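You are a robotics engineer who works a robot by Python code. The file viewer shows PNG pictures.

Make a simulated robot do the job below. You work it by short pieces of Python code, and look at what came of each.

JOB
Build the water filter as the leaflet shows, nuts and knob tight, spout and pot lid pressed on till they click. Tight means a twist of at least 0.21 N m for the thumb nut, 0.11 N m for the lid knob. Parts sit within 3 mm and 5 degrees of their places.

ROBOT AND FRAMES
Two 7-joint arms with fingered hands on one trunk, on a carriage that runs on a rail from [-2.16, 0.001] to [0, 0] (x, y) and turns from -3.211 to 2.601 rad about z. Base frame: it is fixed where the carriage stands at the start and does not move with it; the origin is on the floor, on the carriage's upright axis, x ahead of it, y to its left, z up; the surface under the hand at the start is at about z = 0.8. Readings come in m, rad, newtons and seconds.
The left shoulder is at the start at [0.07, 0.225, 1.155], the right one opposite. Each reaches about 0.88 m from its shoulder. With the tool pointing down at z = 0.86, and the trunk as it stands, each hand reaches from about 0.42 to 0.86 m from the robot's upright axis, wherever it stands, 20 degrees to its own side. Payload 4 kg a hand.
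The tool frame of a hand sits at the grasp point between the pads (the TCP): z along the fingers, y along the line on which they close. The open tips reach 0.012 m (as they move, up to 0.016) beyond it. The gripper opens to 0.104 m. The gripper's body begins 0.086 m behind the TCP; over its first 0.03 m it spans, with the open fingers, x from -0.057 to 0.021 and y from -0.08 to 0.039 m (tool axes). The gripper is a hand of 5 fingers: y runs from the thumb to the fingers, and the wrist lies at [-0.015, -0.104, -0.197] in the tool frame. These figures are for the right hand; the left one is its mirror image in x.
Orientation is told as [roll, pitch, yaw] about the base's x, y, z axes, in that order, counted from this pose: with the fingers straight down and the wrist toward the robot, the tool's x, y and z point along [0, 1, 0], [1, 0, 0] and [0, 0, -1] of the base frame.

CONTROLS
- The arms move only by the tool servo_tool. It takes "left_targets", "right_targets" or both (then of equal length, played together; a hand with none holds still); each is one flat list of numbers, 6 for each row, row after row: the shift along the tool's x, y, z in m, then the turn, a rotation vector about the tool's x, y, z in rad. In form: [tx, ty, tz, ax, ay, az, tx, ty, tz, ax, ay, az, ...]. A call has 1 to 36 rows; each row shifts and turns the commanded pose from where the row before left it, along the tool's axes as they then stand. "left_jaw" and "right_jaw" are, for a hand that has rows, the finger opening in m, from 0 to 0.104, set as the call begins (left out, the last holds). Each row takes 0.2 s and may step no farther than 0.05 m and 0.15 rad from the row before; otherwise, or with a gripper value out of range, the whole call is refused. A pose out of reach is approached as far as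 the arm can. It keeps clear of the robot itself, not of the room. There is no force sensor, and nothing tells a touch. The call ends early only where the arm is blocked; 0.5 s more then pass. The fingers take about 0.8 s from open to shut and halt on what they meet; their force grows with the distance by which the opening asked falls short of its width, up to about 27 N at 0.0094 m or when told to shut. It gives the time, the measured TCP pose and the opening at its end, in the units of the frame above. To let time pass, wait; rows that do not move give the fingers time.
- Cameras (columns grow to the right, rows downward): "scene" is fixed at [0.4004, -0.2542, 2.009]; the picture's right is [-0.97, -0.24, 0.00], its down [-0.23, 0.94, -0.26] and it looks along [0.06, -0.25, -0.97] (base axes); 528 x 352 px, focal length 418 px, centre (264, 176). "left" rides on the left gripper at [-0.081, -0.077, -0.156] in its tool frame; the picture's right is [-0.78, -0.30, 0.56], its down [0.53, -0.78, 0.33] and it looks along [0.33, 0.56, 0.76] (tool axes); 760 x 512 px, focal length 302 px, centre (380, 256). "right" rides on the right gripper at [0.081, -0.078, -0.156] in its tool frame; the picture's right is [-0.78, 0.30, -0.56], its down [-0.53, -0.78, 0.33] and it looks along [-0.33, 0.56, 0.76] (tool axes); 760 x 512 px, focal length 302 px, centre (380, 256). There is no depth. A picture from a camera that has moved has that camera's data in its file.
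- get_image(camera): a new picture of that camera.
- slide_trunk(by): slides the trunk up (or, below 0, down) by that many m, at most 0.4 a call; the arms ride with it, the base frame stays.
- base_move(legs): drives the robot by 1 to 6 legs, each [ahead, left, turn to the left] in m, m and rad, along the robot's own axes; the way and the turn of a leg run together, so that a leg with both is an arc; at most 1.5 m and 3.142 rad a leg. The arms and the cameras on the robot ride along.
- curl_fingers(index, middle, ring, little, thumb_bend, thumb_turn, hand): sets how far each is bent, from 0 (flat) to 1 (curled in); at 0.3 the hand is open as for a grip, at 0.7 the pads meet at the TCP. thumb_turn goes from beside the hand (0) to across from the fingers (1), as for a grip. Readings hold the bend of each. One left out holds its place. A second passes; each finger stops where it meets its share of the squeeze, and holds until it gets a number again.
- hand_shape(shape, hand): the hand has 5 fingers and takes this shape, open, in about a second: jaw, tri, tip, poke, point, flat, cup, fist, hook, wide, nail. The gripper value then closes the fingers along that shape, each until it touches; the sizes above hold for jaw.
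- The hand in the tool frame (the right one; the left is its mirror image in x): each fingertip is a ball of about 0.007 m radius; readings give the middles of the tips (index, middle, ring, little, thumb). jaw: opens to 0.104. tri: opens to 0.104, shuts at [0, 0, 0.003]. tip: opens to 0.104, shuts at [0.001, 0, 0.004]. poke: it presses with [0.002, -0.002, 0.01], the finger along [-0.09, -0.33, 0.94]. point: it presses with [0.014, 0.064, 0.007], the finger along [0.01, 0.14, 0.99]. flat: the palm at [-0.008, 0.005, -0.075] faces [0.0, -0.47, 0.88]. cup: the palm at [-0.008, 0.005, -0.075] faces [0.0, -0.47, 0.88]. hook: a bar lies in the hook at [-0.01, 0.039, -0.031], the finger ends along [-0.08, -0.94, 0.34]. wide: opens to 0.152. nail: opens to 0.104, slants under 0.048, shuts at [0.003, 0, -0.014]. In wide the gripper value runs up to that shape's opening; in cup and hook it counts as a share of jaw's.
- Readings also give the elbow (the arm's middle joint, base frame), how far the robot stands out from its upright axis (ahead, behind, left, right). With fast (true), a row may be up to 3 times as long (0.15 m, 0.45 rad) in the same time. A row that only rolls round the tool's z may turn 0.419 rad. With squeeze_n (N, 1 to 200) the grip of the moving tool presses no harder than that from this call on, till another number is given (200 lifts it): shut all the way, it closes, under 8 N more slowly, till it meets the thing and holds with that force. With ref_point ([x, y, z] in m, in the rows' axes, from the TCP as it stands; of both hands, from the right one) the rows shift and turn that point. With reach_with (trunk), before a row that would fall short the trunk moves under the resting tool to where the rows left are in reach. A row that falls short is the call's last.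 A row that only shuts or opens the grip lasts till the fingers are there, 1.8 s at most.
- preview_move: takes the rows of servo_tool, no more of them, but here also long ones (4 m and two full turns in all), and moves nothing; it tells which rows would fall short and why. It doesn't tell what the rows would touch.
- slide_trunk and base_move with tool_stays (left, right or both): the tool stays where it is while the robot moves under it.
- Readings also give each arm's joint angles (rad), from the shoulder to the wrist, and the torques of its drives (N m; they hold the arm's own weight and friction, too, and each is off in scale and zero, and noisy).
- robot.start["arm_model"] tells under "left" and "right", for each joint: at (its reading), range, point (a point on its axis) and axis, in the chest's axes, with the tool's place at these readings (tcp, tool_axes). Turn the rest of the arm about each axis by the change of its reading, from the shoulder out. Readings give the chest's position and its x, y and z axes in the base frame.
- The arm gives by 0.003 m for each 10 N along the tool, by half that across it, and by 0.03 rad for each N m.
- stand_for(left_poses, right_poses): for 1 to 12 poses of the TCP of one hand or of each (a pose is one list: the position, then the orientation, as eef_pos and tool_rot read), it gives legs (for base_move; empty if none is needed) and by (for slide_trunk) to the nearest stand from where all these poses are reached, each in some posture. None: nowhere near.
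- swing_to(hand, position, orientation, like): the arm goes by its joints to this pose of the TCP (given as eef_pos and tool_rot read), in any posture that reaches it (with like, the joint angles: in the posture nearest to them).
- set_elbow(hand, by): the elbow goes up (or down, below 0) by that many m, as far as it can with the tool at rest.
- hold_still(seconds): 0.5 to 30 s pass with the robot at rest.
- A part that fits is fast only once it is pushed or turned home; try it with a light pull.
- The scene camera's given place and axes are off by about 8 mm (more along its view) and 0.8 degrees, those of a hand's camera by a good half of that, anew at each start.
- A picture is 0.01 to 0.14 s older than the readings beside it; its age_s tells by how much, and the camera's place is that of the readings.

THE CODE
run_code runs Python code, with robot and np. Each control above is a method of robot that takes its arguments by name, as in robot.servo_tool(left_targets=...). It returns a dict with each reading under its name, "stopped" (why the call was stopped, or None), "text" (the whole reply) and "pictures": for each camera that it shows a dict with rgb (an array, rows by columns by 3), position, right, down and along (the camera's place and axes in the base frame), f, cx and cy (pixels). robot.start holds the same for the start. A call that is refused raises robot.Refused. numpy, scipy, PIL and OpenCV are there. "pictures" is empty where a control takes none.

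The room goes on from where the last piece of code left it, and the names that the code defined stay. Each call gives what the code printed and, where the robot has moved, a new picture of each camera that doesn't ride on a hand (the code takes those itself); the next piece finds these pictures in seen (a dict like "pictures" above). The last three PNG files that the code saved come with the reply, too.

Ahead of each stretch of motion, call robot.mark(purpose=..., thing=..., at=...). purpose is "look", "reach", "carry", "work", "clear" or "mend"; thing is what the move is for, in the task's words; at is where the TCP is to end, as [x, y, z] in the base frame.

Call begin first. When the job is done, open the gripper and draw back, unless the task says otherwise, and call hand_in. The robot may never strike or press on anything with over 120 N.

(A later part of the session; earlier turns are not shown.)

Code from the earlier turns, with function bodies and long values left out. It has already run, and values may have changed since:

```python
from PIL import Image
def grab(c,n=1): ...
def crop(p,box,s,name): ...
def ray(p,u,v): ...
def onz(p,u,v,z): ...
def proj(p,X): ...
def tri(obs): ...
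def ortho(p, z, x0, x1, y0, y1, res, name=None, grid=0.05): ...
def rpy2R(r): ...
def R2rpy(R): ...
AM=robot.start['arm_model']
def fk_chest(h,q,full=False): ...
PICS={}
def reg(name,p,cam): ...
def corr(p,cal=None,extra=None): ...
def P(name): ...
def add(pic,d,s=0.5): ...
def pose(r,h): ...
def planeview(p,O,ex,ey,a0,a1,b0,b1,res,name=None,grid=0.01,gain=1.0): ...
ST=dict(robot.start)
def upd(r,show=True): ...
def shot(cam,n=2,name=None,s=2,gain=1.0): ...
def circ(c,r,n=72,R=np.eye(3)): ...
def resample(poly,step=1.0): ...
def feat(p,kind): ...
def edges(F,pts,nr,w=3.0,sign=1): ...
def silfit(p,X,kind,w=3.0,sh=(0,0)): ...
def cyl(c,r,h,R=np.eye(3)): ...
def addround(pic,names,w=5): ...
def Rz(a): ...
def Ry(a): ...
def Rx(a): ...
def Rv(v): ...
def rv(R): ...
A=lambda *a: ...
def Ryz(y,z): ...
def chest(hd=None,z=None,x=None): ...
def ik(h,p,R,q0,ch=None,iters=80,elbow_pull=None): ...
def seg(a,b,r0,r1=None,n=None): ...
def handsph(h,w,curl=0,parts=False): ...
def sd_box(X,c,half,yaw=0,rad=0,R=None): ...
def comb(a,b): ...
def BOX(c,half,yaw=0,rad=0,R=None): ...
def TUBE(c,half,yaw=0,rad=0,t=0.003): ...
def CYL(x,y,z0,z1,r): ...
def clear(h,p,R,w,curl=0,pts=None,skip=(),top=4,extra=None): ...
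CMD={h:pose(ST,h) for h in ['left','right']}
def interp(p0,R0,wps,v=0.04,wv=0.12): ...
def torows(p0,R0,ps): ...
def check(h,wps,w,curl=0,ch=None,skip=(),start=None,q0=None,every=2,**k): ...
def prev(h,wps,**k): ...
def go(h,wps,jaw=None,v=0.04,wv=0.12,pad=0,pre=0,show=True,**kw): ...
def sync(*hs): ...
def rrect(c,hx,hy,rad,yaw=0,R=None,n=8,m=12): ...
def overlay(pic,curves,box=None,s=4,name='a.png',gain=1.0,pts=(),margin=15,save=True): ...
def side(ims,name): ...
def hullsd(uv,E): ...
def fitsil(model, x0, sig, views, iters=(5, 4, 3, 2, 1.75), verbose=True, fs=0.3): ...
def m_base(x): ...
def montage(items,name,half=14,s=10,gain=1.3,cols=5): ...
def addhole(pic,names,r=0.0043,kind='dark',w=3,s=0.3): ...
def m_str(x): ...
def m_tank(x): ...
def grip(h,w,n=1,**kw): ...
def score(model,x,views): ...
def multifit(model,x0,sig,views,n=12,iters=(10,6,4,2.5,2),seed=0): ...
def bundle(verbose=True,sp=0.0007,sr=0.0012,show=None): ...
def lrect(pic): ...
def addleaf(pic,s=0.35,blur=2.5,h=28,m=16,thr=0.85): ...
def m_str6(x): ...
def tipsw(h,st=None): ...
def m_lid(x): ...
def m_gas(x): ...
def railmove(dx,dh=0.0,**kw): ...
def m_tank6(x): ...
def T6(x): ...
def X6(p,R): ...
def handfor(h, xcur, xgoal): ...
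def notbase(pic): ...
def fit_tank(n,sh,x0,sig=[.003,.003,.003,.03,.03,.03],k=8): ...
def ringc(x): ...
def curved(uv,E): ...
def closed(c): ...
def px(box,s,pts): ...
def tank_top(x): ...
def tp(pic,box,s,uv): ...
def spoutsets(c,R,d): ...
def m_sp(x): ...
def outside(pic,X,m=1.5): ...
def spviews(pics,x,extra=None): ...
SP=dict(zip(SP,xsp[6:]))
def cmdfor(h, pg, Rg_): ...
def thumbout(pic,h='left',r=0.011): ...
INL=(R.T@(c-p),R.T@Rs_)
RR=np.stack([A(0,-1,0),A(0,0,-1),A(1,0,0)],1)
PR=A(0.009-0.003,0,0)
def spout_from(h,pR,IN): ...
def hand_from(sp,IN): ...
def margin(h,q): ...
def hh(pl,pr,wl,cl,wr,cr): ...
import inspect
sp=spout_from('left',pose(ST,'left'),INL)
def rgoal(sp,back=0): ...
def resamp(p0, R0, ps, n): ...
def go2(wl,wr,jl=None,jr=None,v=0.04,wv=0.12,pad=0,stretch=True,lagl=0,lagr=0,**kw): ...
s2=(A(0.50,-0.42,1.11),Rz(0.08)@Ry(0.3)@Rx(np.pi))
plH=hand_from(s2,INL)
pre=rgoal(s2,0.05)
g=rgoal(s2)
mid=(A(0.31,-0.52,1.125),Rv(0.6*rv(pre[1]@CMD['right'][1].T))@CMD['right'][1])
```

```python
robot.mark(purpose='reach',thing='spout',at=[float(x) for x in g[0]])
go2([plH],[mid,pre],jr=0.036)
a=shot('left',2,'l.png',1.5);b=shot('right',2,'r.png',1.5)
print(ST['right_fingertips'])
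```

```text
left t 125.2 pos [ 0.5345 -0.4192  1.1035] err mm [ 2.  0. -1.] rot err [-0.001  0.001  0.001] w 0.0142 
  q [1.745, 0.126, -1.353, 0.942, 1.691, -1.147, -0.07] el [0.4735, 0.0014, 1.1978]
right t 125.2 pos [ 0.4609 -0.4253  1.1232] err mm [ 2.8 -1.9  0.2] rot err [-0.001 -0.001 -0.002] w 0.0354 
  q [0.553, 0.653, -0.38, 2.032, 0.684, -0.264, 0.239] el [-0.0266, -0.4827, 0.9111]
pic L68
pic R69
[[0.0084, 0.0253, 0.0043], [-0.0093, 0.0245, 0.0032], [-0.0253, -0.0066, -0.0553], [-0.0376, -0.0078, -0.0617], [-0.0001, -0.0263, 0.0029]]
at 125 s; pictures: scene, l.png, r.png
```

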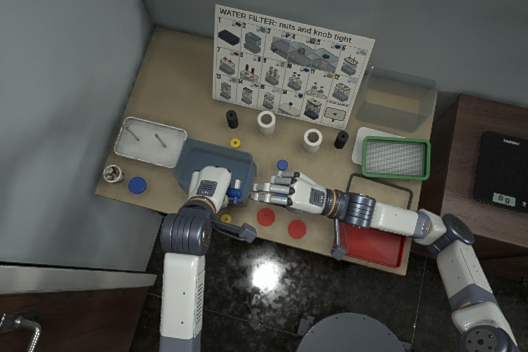

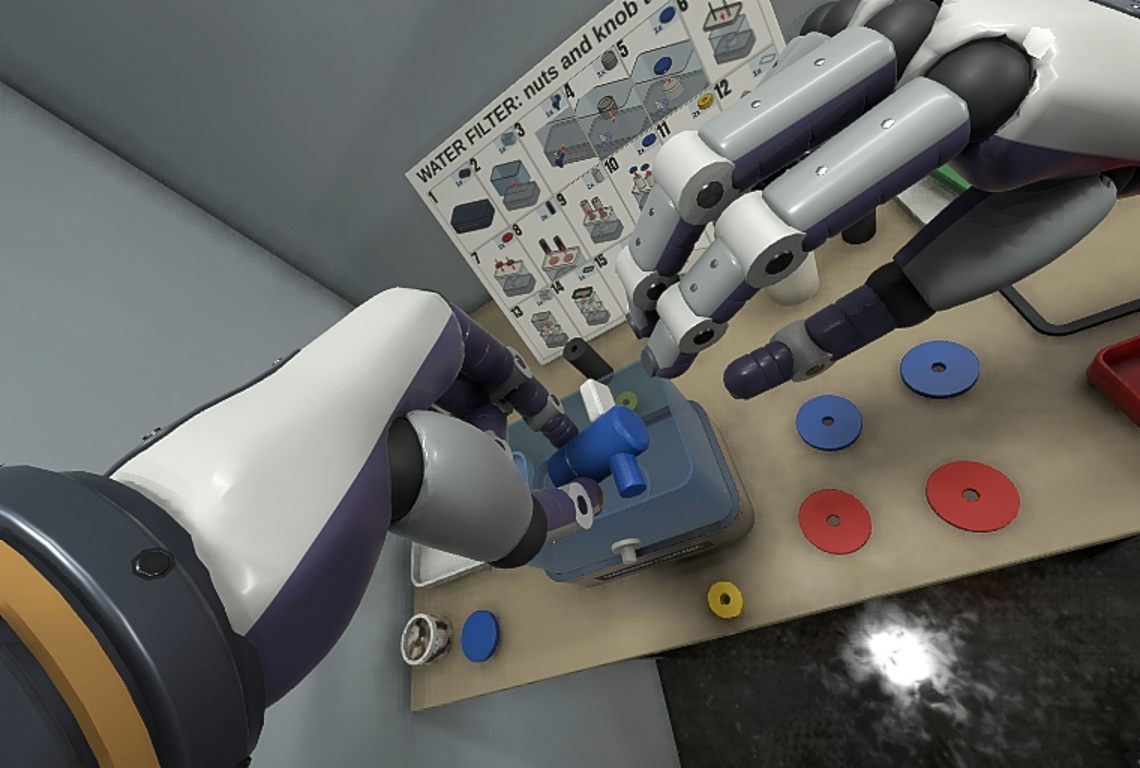

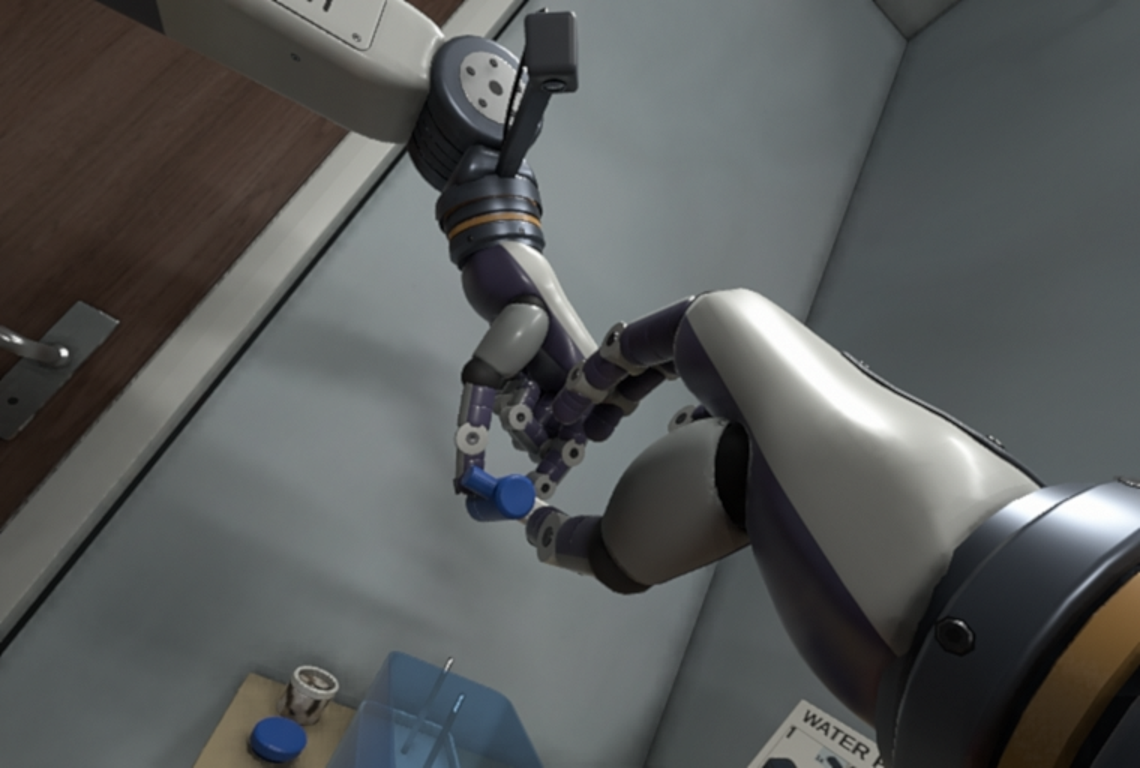

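```python
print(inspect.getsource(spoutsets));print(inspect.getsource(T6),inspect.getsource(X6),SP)
sp=spout_from('left',pose(ST,'left'),INL);x=X6(*sp);print(x)
xs=fitsil(m_sp,x,[.003]*3+[.08]*3,spviews([a,b],x),iters=(3,2,2))
xs=fitsil(m_sp,xs,[.003]*3+[.08]*3,spviews([a,b],xs),iters=(2,2))
tips=np.array(ST['right_fingertips'])@pose(ST,'right')[1].T+pose(ST,'right')[0]
tl=np.array(ST['left_fingertips'])@pose(ST,'left')[1].T+pose(ST,'left')[0]
side([overlay(k,m_sp(xs),save=False,pts=list(tips[[0,1,4]])+list(tl[[0,4]]),gain=1.4).resize((800,600)) for k in (a,b)],'a.png')
```

```text
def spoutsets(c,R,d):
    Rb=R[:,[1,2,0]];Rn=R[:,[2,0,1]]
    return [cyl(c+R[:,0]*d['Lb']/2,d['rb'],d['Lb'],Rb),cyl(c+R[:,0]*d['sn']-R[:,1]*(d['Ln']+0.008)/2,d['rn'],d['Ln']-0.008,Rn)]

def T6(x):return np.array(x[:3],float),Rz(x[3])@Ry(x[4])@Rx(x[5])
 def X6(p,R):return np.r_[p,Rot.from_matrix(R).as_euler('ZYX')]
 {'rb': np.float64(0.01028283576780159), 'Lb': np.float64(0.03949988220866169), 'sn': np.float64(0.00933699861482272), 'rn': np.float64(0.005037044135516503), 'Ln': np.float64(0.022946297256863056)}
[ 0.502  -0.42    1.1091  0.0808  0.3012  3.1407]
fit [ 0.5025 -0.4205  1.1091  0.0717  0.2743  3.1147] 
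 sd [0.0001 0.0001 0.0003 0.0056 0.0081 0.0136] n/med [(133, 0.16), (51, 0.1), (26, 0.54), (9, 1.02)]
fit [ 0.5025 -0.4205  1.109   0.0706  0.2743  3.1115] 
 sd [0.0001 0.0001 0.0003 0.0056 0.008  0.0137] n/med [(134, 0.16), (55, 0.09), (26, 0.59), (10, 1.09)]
at 125 s; pictures: a.png
```

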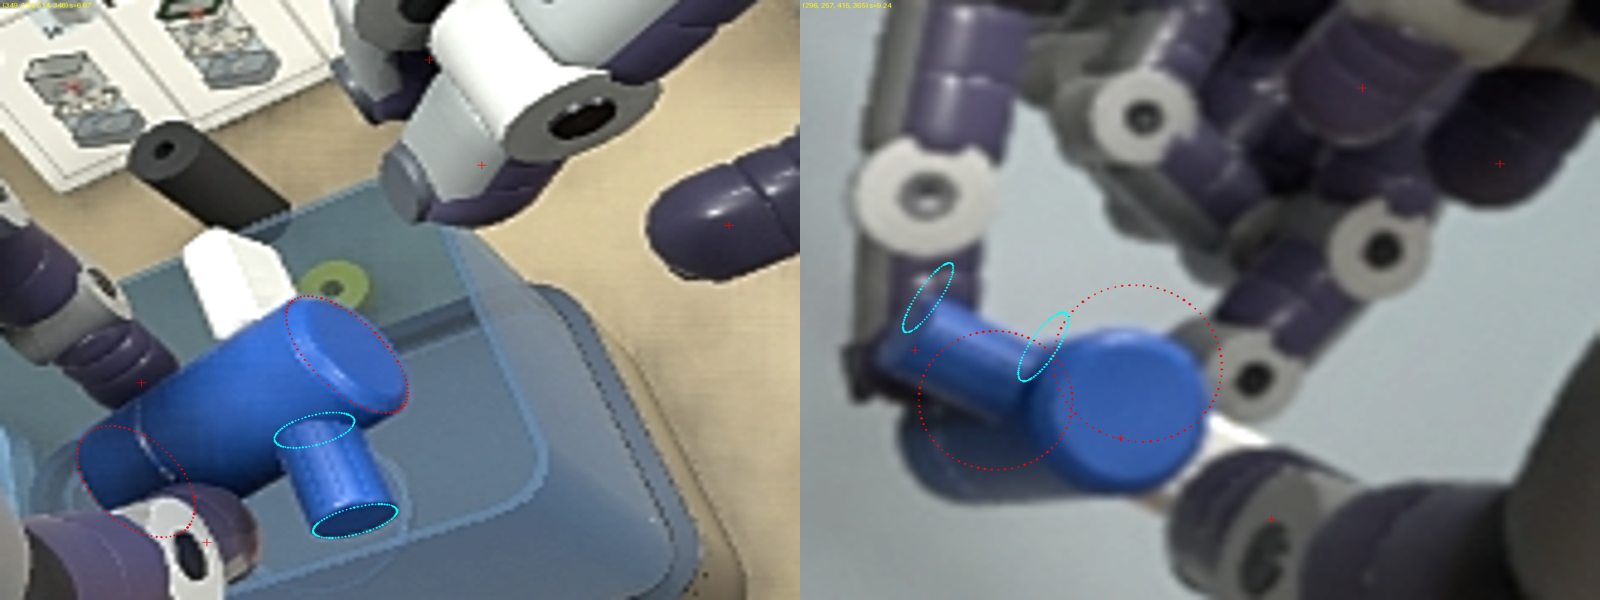

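```python
X,e=tri([(P(a),*proj(P(a),xs[:3])),(P(b),344.2,330.2)]);print(X,e)
x=np.r_[X,xs[3:]]
xs=multifit(m_sp,x,[.002]*3+[.08]*3,spviews([a,b],x),n=8,iters=(4,3,2,2))
xs=fitsil(m_sp,xs,[.003]*3+[.08]*3,spviews([a,b],xs),iters=(2,2))
side([overlay(k,m_sp(xs),save=False,pts=list(tl[[0,4]]),gain=1.4) for k in (a,b)],'a.png')
```

```text
[ 0.5044 -0.423   1.1036] [array([0.2, 1. ]), array([0.9, 0. ])]
2.353 [ 0.5042 -0.423   1.1037  0.0842  0.2131  3.1229]
2.353 [ 0.5042 -0.423   1.1036  0.0841  0.2136  3.1218]
2.353 [ 0.5042 -0.423   1.1037  0.0842  0.213   3.1232]
fit [ 0.5042 -0.4229  1.1037  0.084   0.2132  3.1221] 
 sd [0.0001 0.0001 0.0002 0.0058 0.0082 0.0109] n/med [(133, 0.5), (53, 0.53), (62, 0.64), (32, 0.82)]
at 125 s; pictures: none, as the robot has not moved
```

View a.png

```text
The path a.png is not an absolute path, it should start with `/`. Maybe you meant /a.png?
```

```python
import os;print(os.getcwd())
side([overlay(k,m_sp(xs),save=False,pts=list(tl[[0,4]]),gain=1.4) for k in (a,b)],'b.png')
```

```text
/workdir/runs/start0
at 125 s; pictures: none, as the robot has not moved
```

View /workdir/runs/start0/b.png

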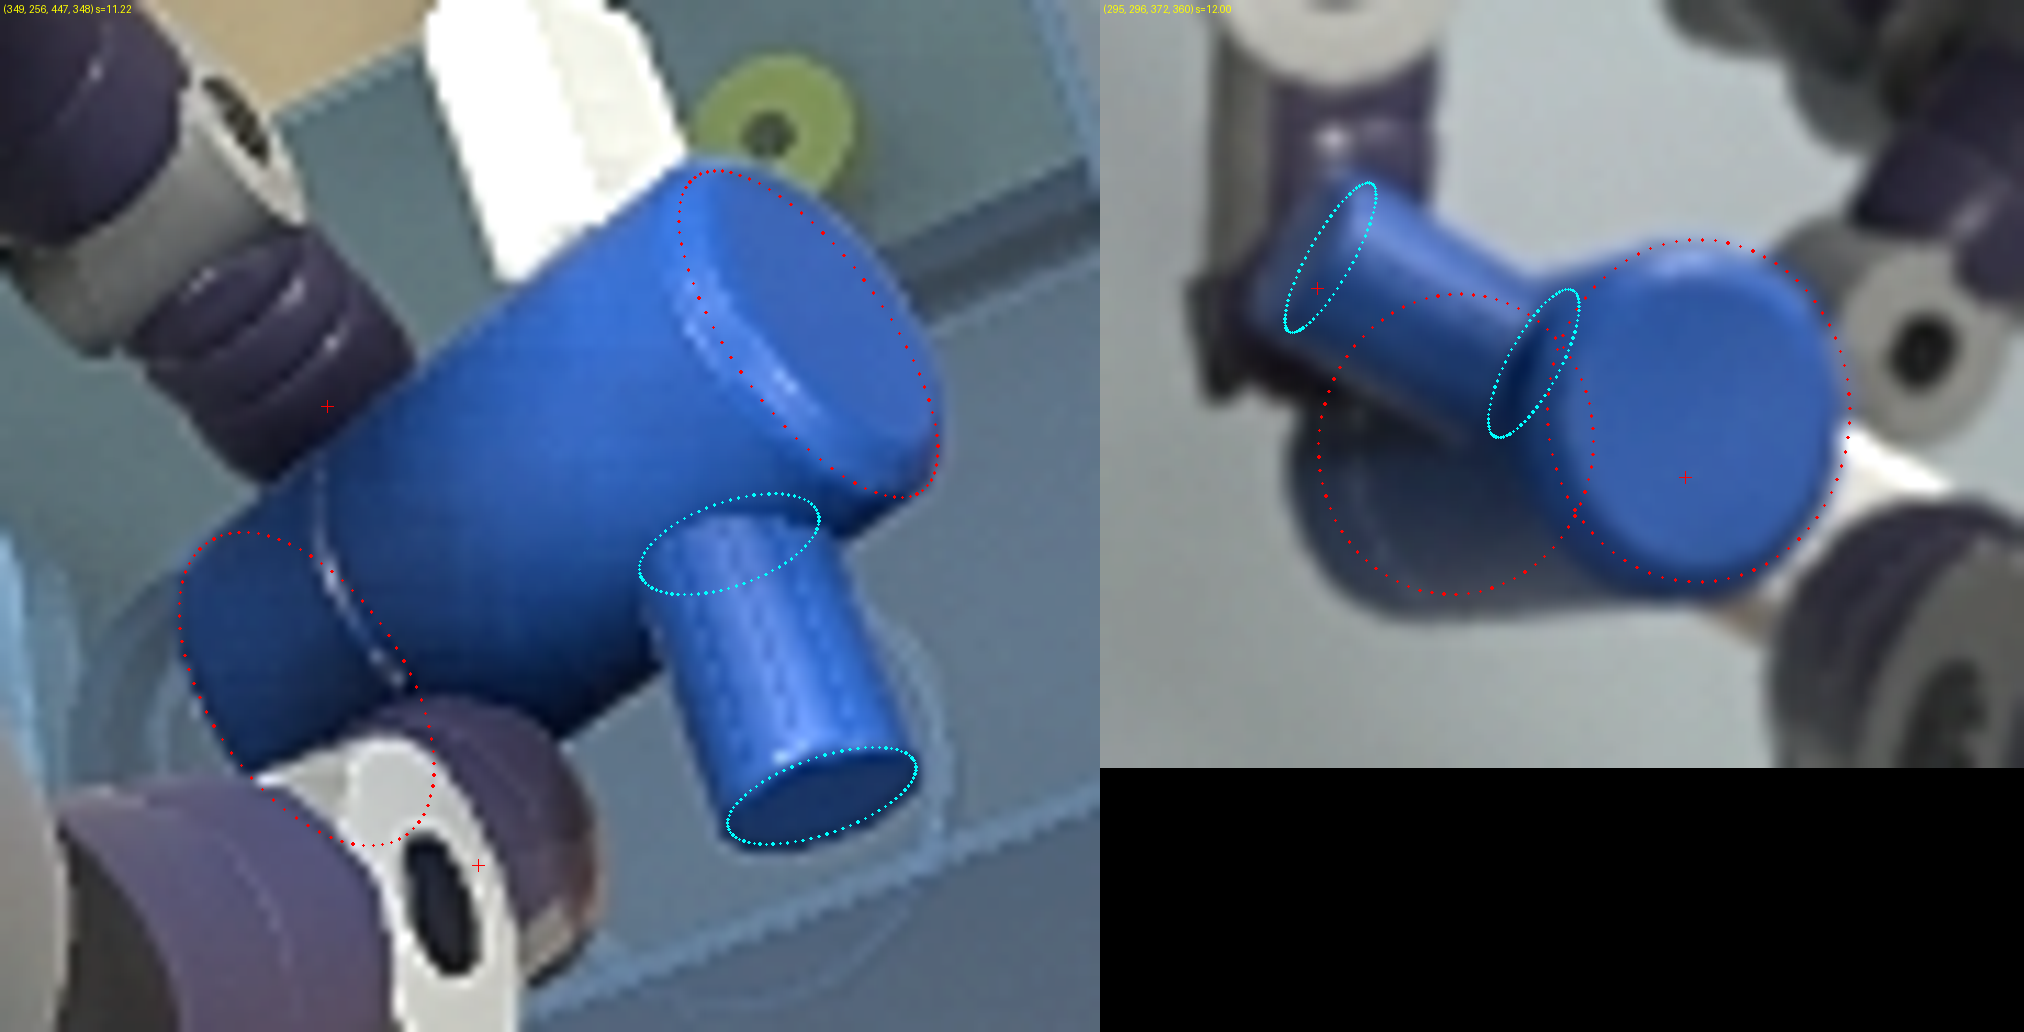

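```python
_side=side
def side(ims,name='a.png',H=None):
    H=H or min(900,max(i.height for i in ims));ims=[i.resize((int(i.width*H/i.height),H)) for i in ims]
    Wd=sum(i.width for i in ims);o=Image.new('RGB',(Wd,H));x=0
    for i in ims:o.paste(i,(x,0));x+=i.width
    if Wd>1700:o=o.resize((1700,int(H*1700/Wd)),Image.LANCZOS)
    o.save(name)
x=np.r_[xs[:6],0.011,0.042,0.010,0.0053,0.0245]
for it in range(2):
    V=spviews([a,b],x)
    M=m_sp(x);fo=outside(b,M[1])
    V.append((b,-PICS[b]['rgb'].astype(float).mean(2),0,lambda pts,nr:(nr[:,1]>0.3)&(nr[:,0]<0.3)|((nr[:,0]<-0.7)&(nr[:,1]>-0.1))))
    x=fitsil(m_sp,x,[.002]*3+[.06]*3+[.001,.002,.002,.001,.002],V,iters=(3,2,2))
side([overlay(k,m_sp(x),save=False,pts=list(tl[[0,4]]),gain=1.4) for k in (a,b)],'a.png')
```

```text
fit [ 0.504  -0.4237  1.1037  0.091   0.2526  3.1567  0.0107  0.0425  0.0097  0.0052  0.024 ] 
 sd [0.0001 0.0001 0.0001 0.0052 0.0051 0.0099 0.0001 0.0006 0.0002 0.0001 0.0001] n/med [(114, 0.17), (52, 0.08), (68, 0.33), (29, 0.79), (47, 0.28)]
fit [ 0.5041 -0.4237  1.1037  0.0917  0.2579  3.1572  0.0107  0.0407  0.0096  0.0052  0.024 ] 
 sd [0.0001 0.0001 0.0001 0.0063 0.0053 0.0091 0.0001 0.0002 0.0002 0.0001 0.0001] n/med [(133, 0.22), (55, 0.06), (67, 0.4), (33, 0.87), (47, 0.42)]
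at 125 s; pictures: a.png
```

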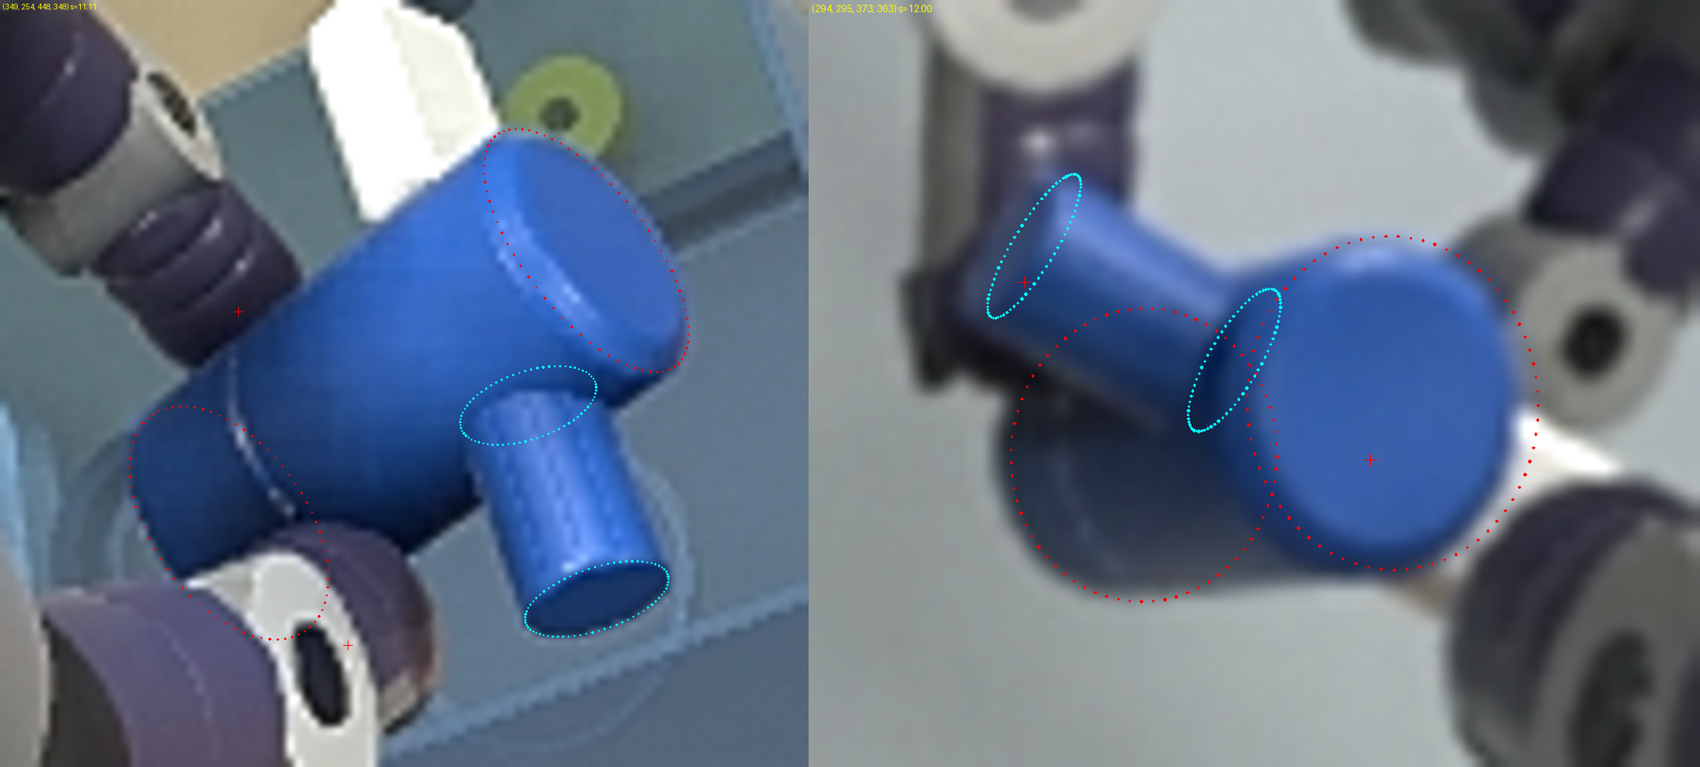

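```python
SP.update(rb=0.0107,Lb=0.0408,sn=0.0096,rn=0.0052,Ln=0.024)
c,Rs=T6(x[:6]);Rr=pose(ST,'right')[1]
c2=c+Rr@A(0.0008,-0.0003,0.0)
g=rgoal((c2,Rs));g=(g[0]+g[1]@A(0,0.0008,0),g[1])
print(g[0],hh(pose(ST,'left'),g,0.014,3,0.036,2))
gc=cmdfor('right',*g)
go('right',[(gc[0]-0.02*gc[1][:,2],gc[1],0.02),(gc[0],gc[1],0.01)])
a=shot('left',2);b=shot('right',2)
def tipw(h):p,R=pose(ST,h);return np.array(ST[h+'_fingertips'])@R.T+p
side([overlay(k,m_sp(x),save=False,pts=list(tipw('right')[[0,1,4]]),gain=1.3,margin=40) for k in (a,b)],'a.png')
print((tipw('right')-c)@Rs)
```

```text
[ 0.5099 -0.4223  1.1027] [(-1, 'index', 'middle'), (9, 'thumb', 'index'), (12, 'middle', 'middle'), (13, 'index', 'index')]
right t 126.5 pos [ 0.5099 -0.4225  1.1021] err mm [ 2.8 -2.1 -0.4] rot err [ 0.    -0.003 -0.001] w 0.0354 
  q [0.616, 0.552, -0.487, 1.859, 0.658, -0.133, 0.188] el [0.0071, -0.4716, 0.9045] chest z 1.1335 
  tq [14.16, 3.82, 4.92, 5.74, -0.05, 1.14, -0.02]
pic L70
pic R71
[[ 0.0103 -0.009  -0.0252]
 [ 0.0093  0.0087 -0.0244]
 [-0.0492  0.0247  0.0068]
 [-0.0555  0.037   0.008 ]
 [ 0.009  -0.0006  0.0264]]
at 126 s; pictures: scene, a.png
```

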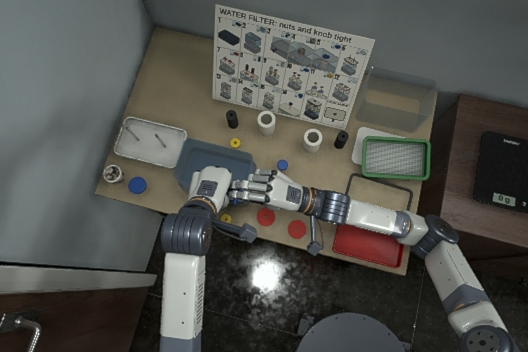

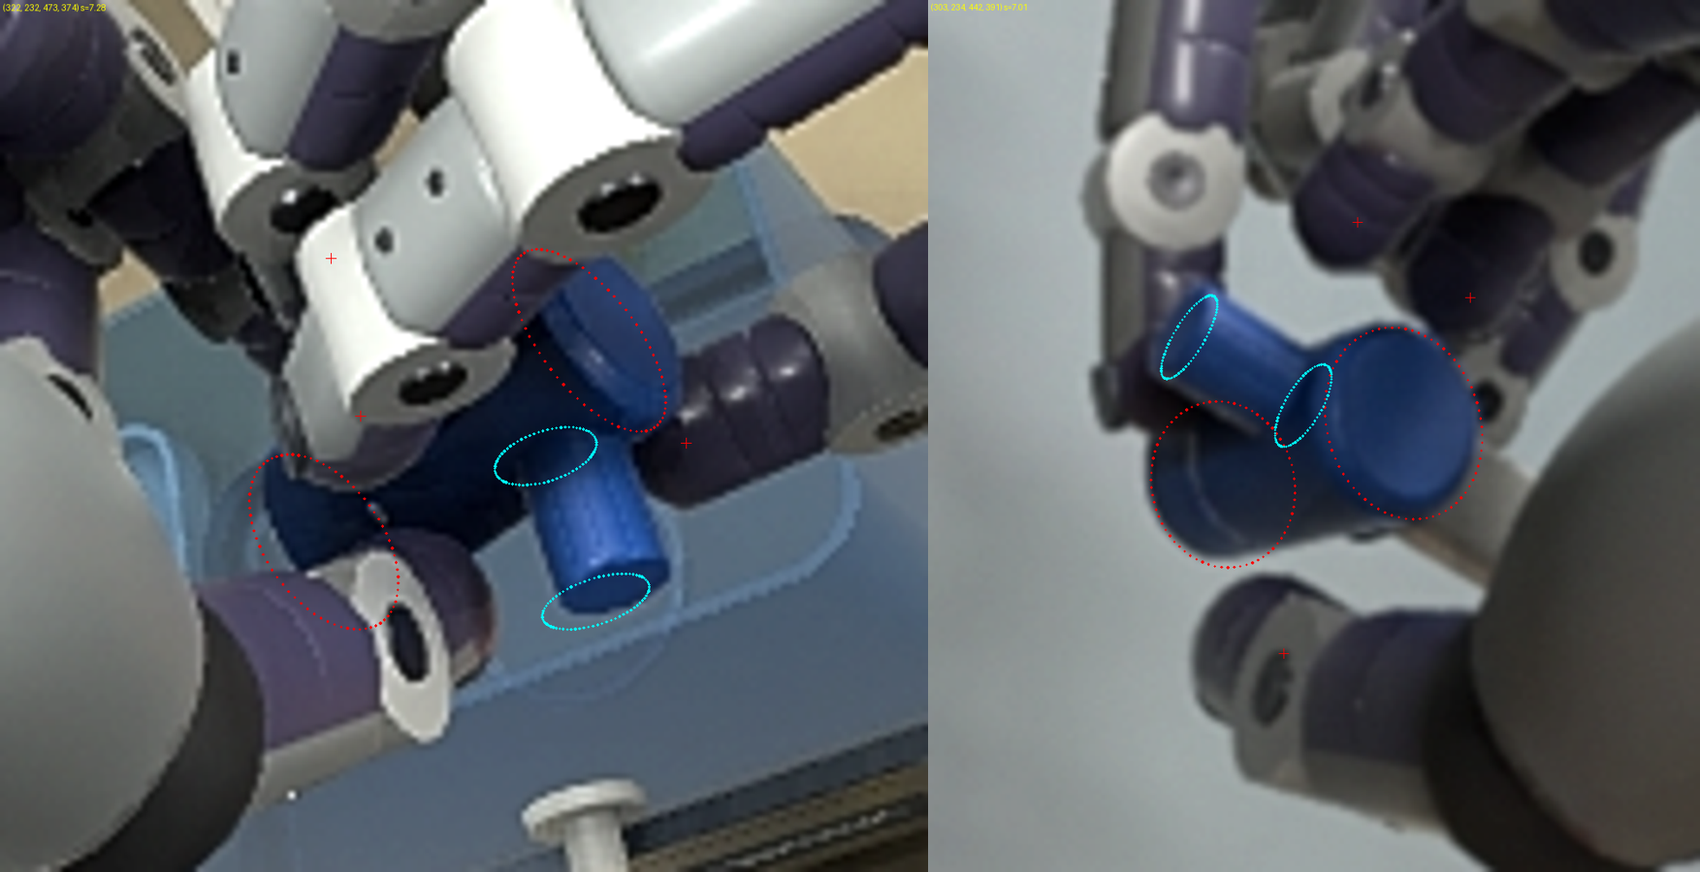

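```python
print(ST['left_fingertips'],ST['left_gripper_width'])
grip('right',0.0,squeeze_n=10)
a=shot('left',2);b=shot('right',2)
side([overlay(k,m_sp(x),save=False,pts=list(tipw('right')[[0,1,4]]),gain=1.3,margin=40) for k in (a,b)],'a.png')
print((tipw('right')-c)@Rs,ST['left_fingertips'])
```

```text
[[-0.0002, 0.014, 0.0043], [0.0092, -0.0029, -0.0587], [0.0253, -0.0047, -0.0661], [0.0374, -0.006, -0.0706], [-0.0008, -0.0162, 0.0025]] 0.0142
right t 127.8 pos [ 0.5095 -0.4226  1.1023] err mm [ 2.4 -2.2 -0.2] rot err [-0.    -0.003 -0.005] w 0.0145 
  q [0.616, 0.55, -0.485, 1.861, 0.658, -0.133, 0.188] el [0.0071, -0.4716, 0.9045] chest z 1.1335 
  tq [13.97, 3.89, 4.73, 5.5, 0.01, 1.28, 0.02]
  tips [[0.0096, 0.0123, 0.0043], [-0.008, 0.0134, 0.0038], [-0.0243, -0.0071, -0.0569], [-0.0363, -0.0078, -0.0633], [0.0006, -0.0159, 0.0021]] [0.65, 0.65, 0.96, 0.97, 0.63, 1.0]
pic L72
pic R73
[[ 0.01   -0.0102 -0.0123]
 [ 0.0094  0.0074 -0.0134]
 [-0.0513  0.0236  0.0072]
 [-0.0577  0.0356  0.0079]
 [ 0.0078 -0.0012  0.0159]] [[-0.0002, 0.014, 0.0043], [0.0092, -0.0029, -0.0587], [0.0253, -0.0047, -0.0661], [0.0374, -0.006, -0.0706], [-0.0008, -0.0162, 0.0025]]
at 128 s; pictures: scene, a.png
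```

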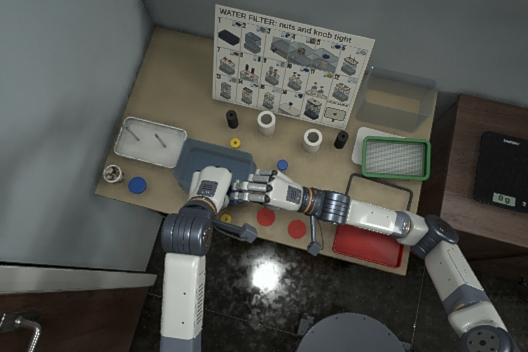

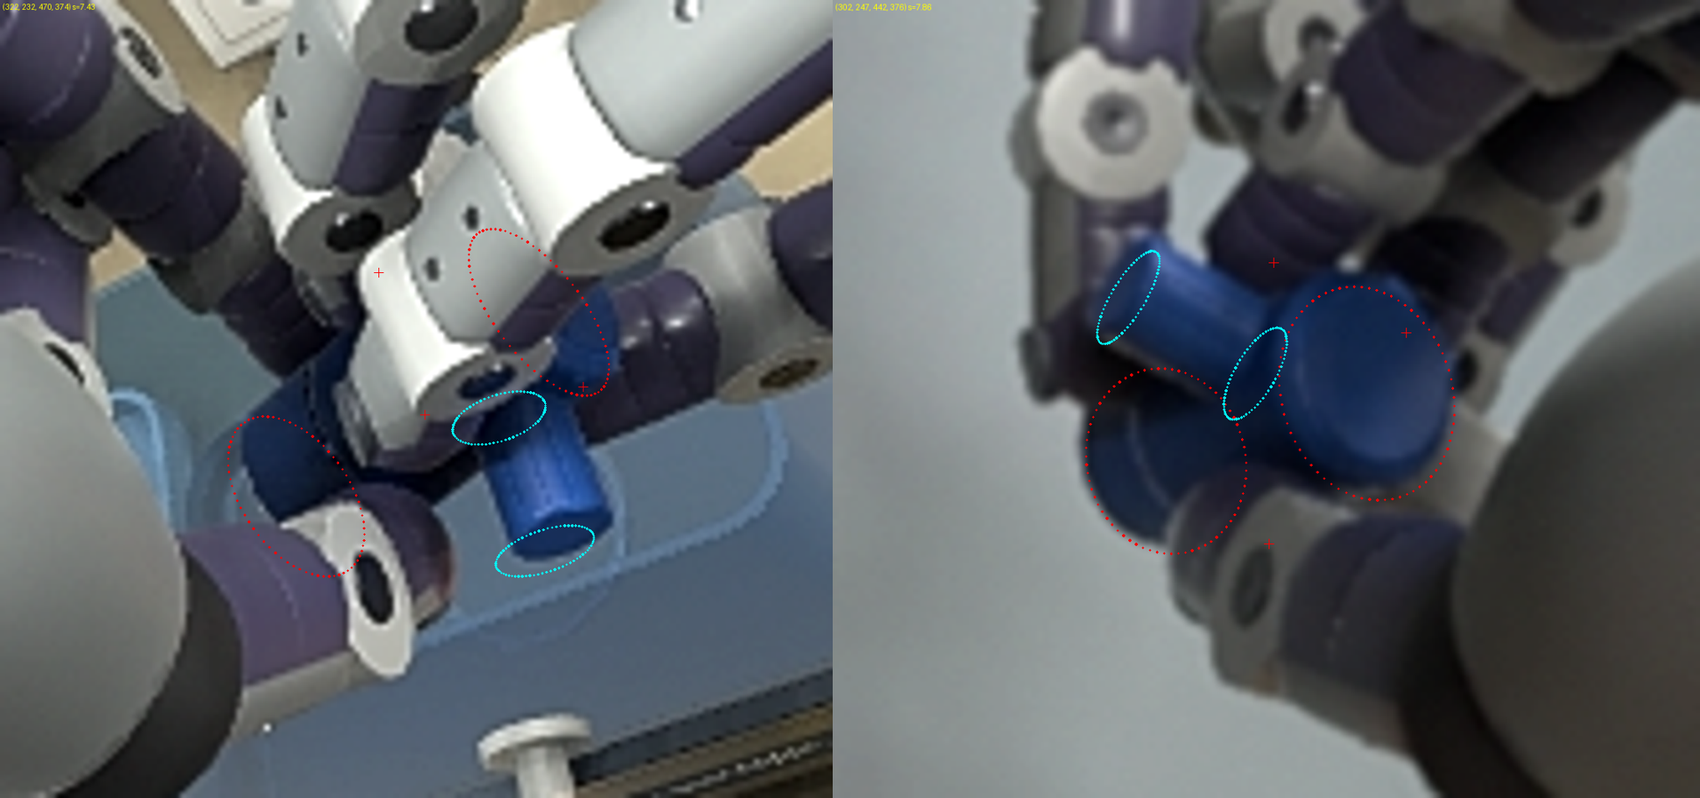

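```python
pL,RL=CMD['left']
up=pL+Rs[:,0]*0.035+A(0,0,0.02)
robot.mark(purpose='clear',thing='spout',at=[float(v) for v in up])
go('left',[(pL+Rs[:,0]*0.015+A(0,0,0.002),RL,0.01),(up,RL,0.02)],jaw=0.042,pre=2)
a=shot('left',2);b=shot('right',2)
side([overlay(k,m_sp(x),save=False,pts=list(tipw('right')[[0,1,4]]),gain=1.3,margin=40) for k in (a,b)],'a.png')
print(ST['right_fingertips'],ST['left_fingertips'])
```

```text
left t 130.2 pos [ 0.5655 -0.4164  1.1153] err mm [-0.7 -0.3 -0.3] rot err [-0.001  0.001  0.001] w 0.0417 
  q [1.758, 0.08, -1.314, 0.759, 1.723, -1.196, -0.213] el [0.4651, -0.0133, 1.2006] chest z 1.1335 
  tq [19.83, 0.9, 4.73, 0.59, 0.15, 0.76, 0.05]
pic L74
pic R75
[[0.01, 0.0122, 0.004], [-0.0092, 0.014, 0.004], [-0.0254, -0.0043, -0.0658], [-0.0367, -0.0059, -0.0707], [0.0006, -0.0159, 0.0021]] [[0.0004, 0.0278, 0.0053], [0.0089, -0.0042, -0.048], [0.0245, -0.0066, -0.0559], [0.0354, -0.0077, -0.0619], [-0.0004, -0.0287, 0.0022]]
at 130 s; pictures: scene, a.png
```

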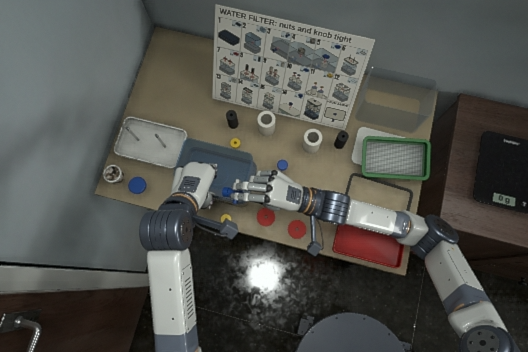

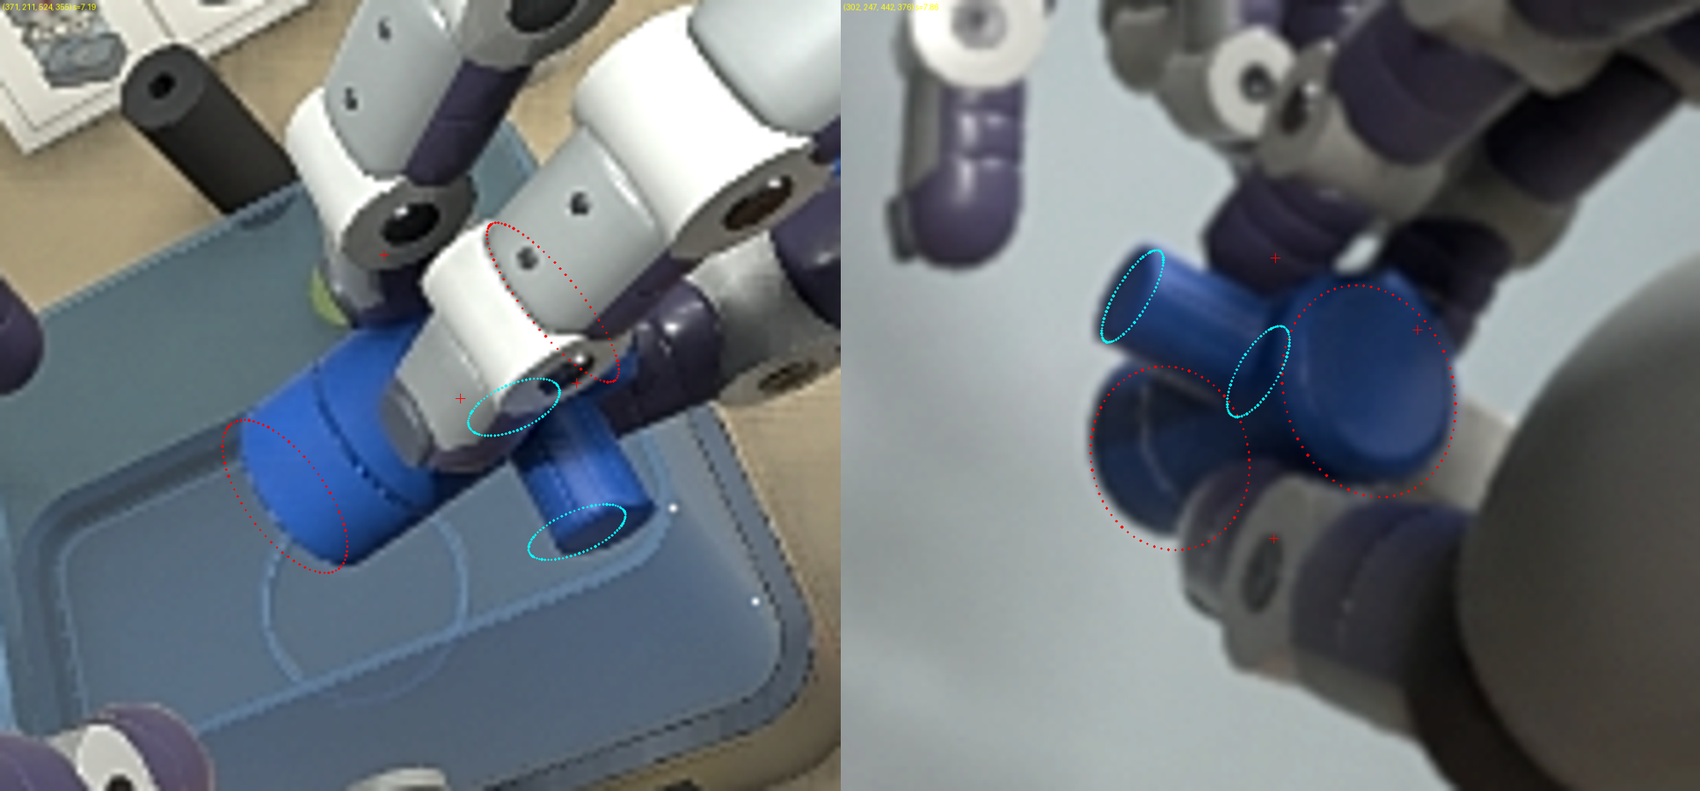

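```python
x6=np.r_[x[:3]+A(-0.001,0.0005,0.0005),x[3:6]]
lum=lambda k,s=1:s*PICS[k]['rgb'].astype(float).mean(2)/100
V=spviews([a,b],x6)
x6=multifit(m_sp,x6,[.002]*3+[.06]*3,V,n=6,iters=(4,3,2,2))
side([overlay(k,m_sp(x6),save=False,gain=1.3,margin=20) for k in (a,b)],'a.png')
pr_,Rr=pose(ST,'right');c,Rs=T6(x6);INR=(Rr.T@(c-pr_),Rr.T@Rs);print(INR)
RSF=np.array([[0,-1,0],[0,0,1],[-1,0,0]],float).T;print(np.linalg.det(RSF))
STUB=A(0.6085,-0.430,0.8825)
def spgoal(gap):return (STUB+A(0,gap+SP['Lb'],0),RSF)
gR=hand_from(spgoal(0.018),INR);print(gR)
m1=(A(0.53,-0.37,1.03),Rv(0.45*rv(gR[1]@Rr.T))@Rr);m2=(A(0.595,-0.355,0.92),Rv(0.9*rv(gR[1]@Rr.T))@Rr)
check('right',[m1,m2,gR],0.015,2,every=2)
prev('right',[m1,m2,gR,hand_from(spgoal(-0.016),INR)])
```

```text
2.27 [ 0.5016 -0.4225  1.1061  0.0832  0.2872  3.0652]
2.27 [ 0.5016 -0.4225  1.1061  0.0832  0.2872  3.0653]
2.269 [ 0.5016 -0.4225  1.1061  0.083   0.2882  3.0643]
(array([ 0.0008,  0.0014, -0.0084]), array([[-0.0072, -0.9958, -0.0909],
       [-0.0288,  0.0911, -0.9954],
       [ 0.9996, -0.0045, -0.0293]]))
1.0
(array([ 0.6072, -0.3796,  0.8831]), array([[ 0.0909,  0.9954,  0.0293],
       [ 0.0072,  0.0288, -0.9996],
       [-0.9958,  0.0911, -0.0045]]))
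0 [ 0.51  -0.414  1.093] err 0.0 0.0 q [ 0.58  0.49 -0.43  1.91  0.56 -0.27  0.14] el [ 0.02 -0.45  0.89] [(20, 'upper', 'tray'), (25, 'fore', 'tray'), (31, 'upper', 'table')]
2 [ 0.516 -0.402  1.075] err 0.0 0.0 q [ 0.54  0.37 -0.41  1.98  0.34 -0.48  0.06] el [ 0.04 -0.42  0.87] [(-4, 'upper', 'tray'), (1, 'fore', 'tray'), (11, 'upper', 'table')]
4 [ 0.521 -0.389  1.057] err 0.0 0.0 q [ 0.53  0.27 -0.44  2.01  0.1  -0.66 -0.  ] el [ 0.06 -0.39  0.86] [(-17, 'upper', 'tray'), (-12, 'fore', 'tray'), (0, 'upper', 'table')]
6 [ 0.527 -0.376  1.039] err 0.0 0.0 q [ 0.52  0.17 -0.51  2.01 -0.13 -0.81 -0.07] el [ 0.07 -0.37  0.85] [(-22, 'upper', 'tray'), (-17, 'fore', 'tray'), (-7, 'upper', 'table')]
8 [ 0.538 -0.368  1.016] err 0.0 0.0 q [ 0.52  0.08 -0.59  1.95 -0.37 -0.91 -0.13] el [ 0.09 -0.34  0.85] [(-7, 'upper', 'tray'), (-4, 'upper', 'table'), (-2, 'fore', 'tray')]
10 [ 0.554 -0.364  0.989] err 0.0 0.0 q [ 0.53  0.   -0.66  1.81 -0.61 -0.96 -0.15] el [ 0.11 -0.32  0.85] [(12, 'upper', 'table'), (14, 'upper', 'tray'), (17, 'fore', 'table')]
12 [ 0.571 -0.361  0.961] err 0.0 0.0 q [ 0.55 -0.08 -0.72  1.64 -0.83 -1.01 -0.14] el [ 0.13 -0.29  0.85] [(31, 'upper', 'table'), (35, 'upper', 'tray'), (36, 'fore', 'table')]
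14 [ 0.587 -0.357  0.934] err 0.0 0.0 q [ 0.61 -0.15 -0.79  1.4  -1.02 -1.09 -0.08] el [ 0.15 -0.28  0.87] [(51, 'upper', 'table'), (55, 'upper', 'tray'), (56, 'fore', 'table')]
16 [ 0.601 -0.367  0.902] err 0.0 0.0 q [ 0.69 -0.2  -0.86  1.12 -1.14 -1.17  0.01] el [ 0.17 -0.27  0.89] [(52, 'thumb', 'stub'), (53, 'index', 'stub'), (55, 'middle', 'stub')]
17 [ 0.607 -0.38   0.883] err 0.0 0.0 q [ 0.74 -0.22 -0.9   0.94 -1.17 -1.2   0.07] el [ 0.19 -0.27  0.9 ] [(39, 'middle', 'stub'), (39, 'index', 'stub'), (40, 'thumb', 'stub')]
every row is in reach
right fingertips at the last pose, as now bent (base frame): [[0.622, -0.418, 0.874], [0.622, -0.418, 0.893], [0.601, -0.349, 0.908], [0.597, -0.344, 0.92], [0.593, -0.418, 0.882]]
at 130 s; pictures: scene, a.png
```

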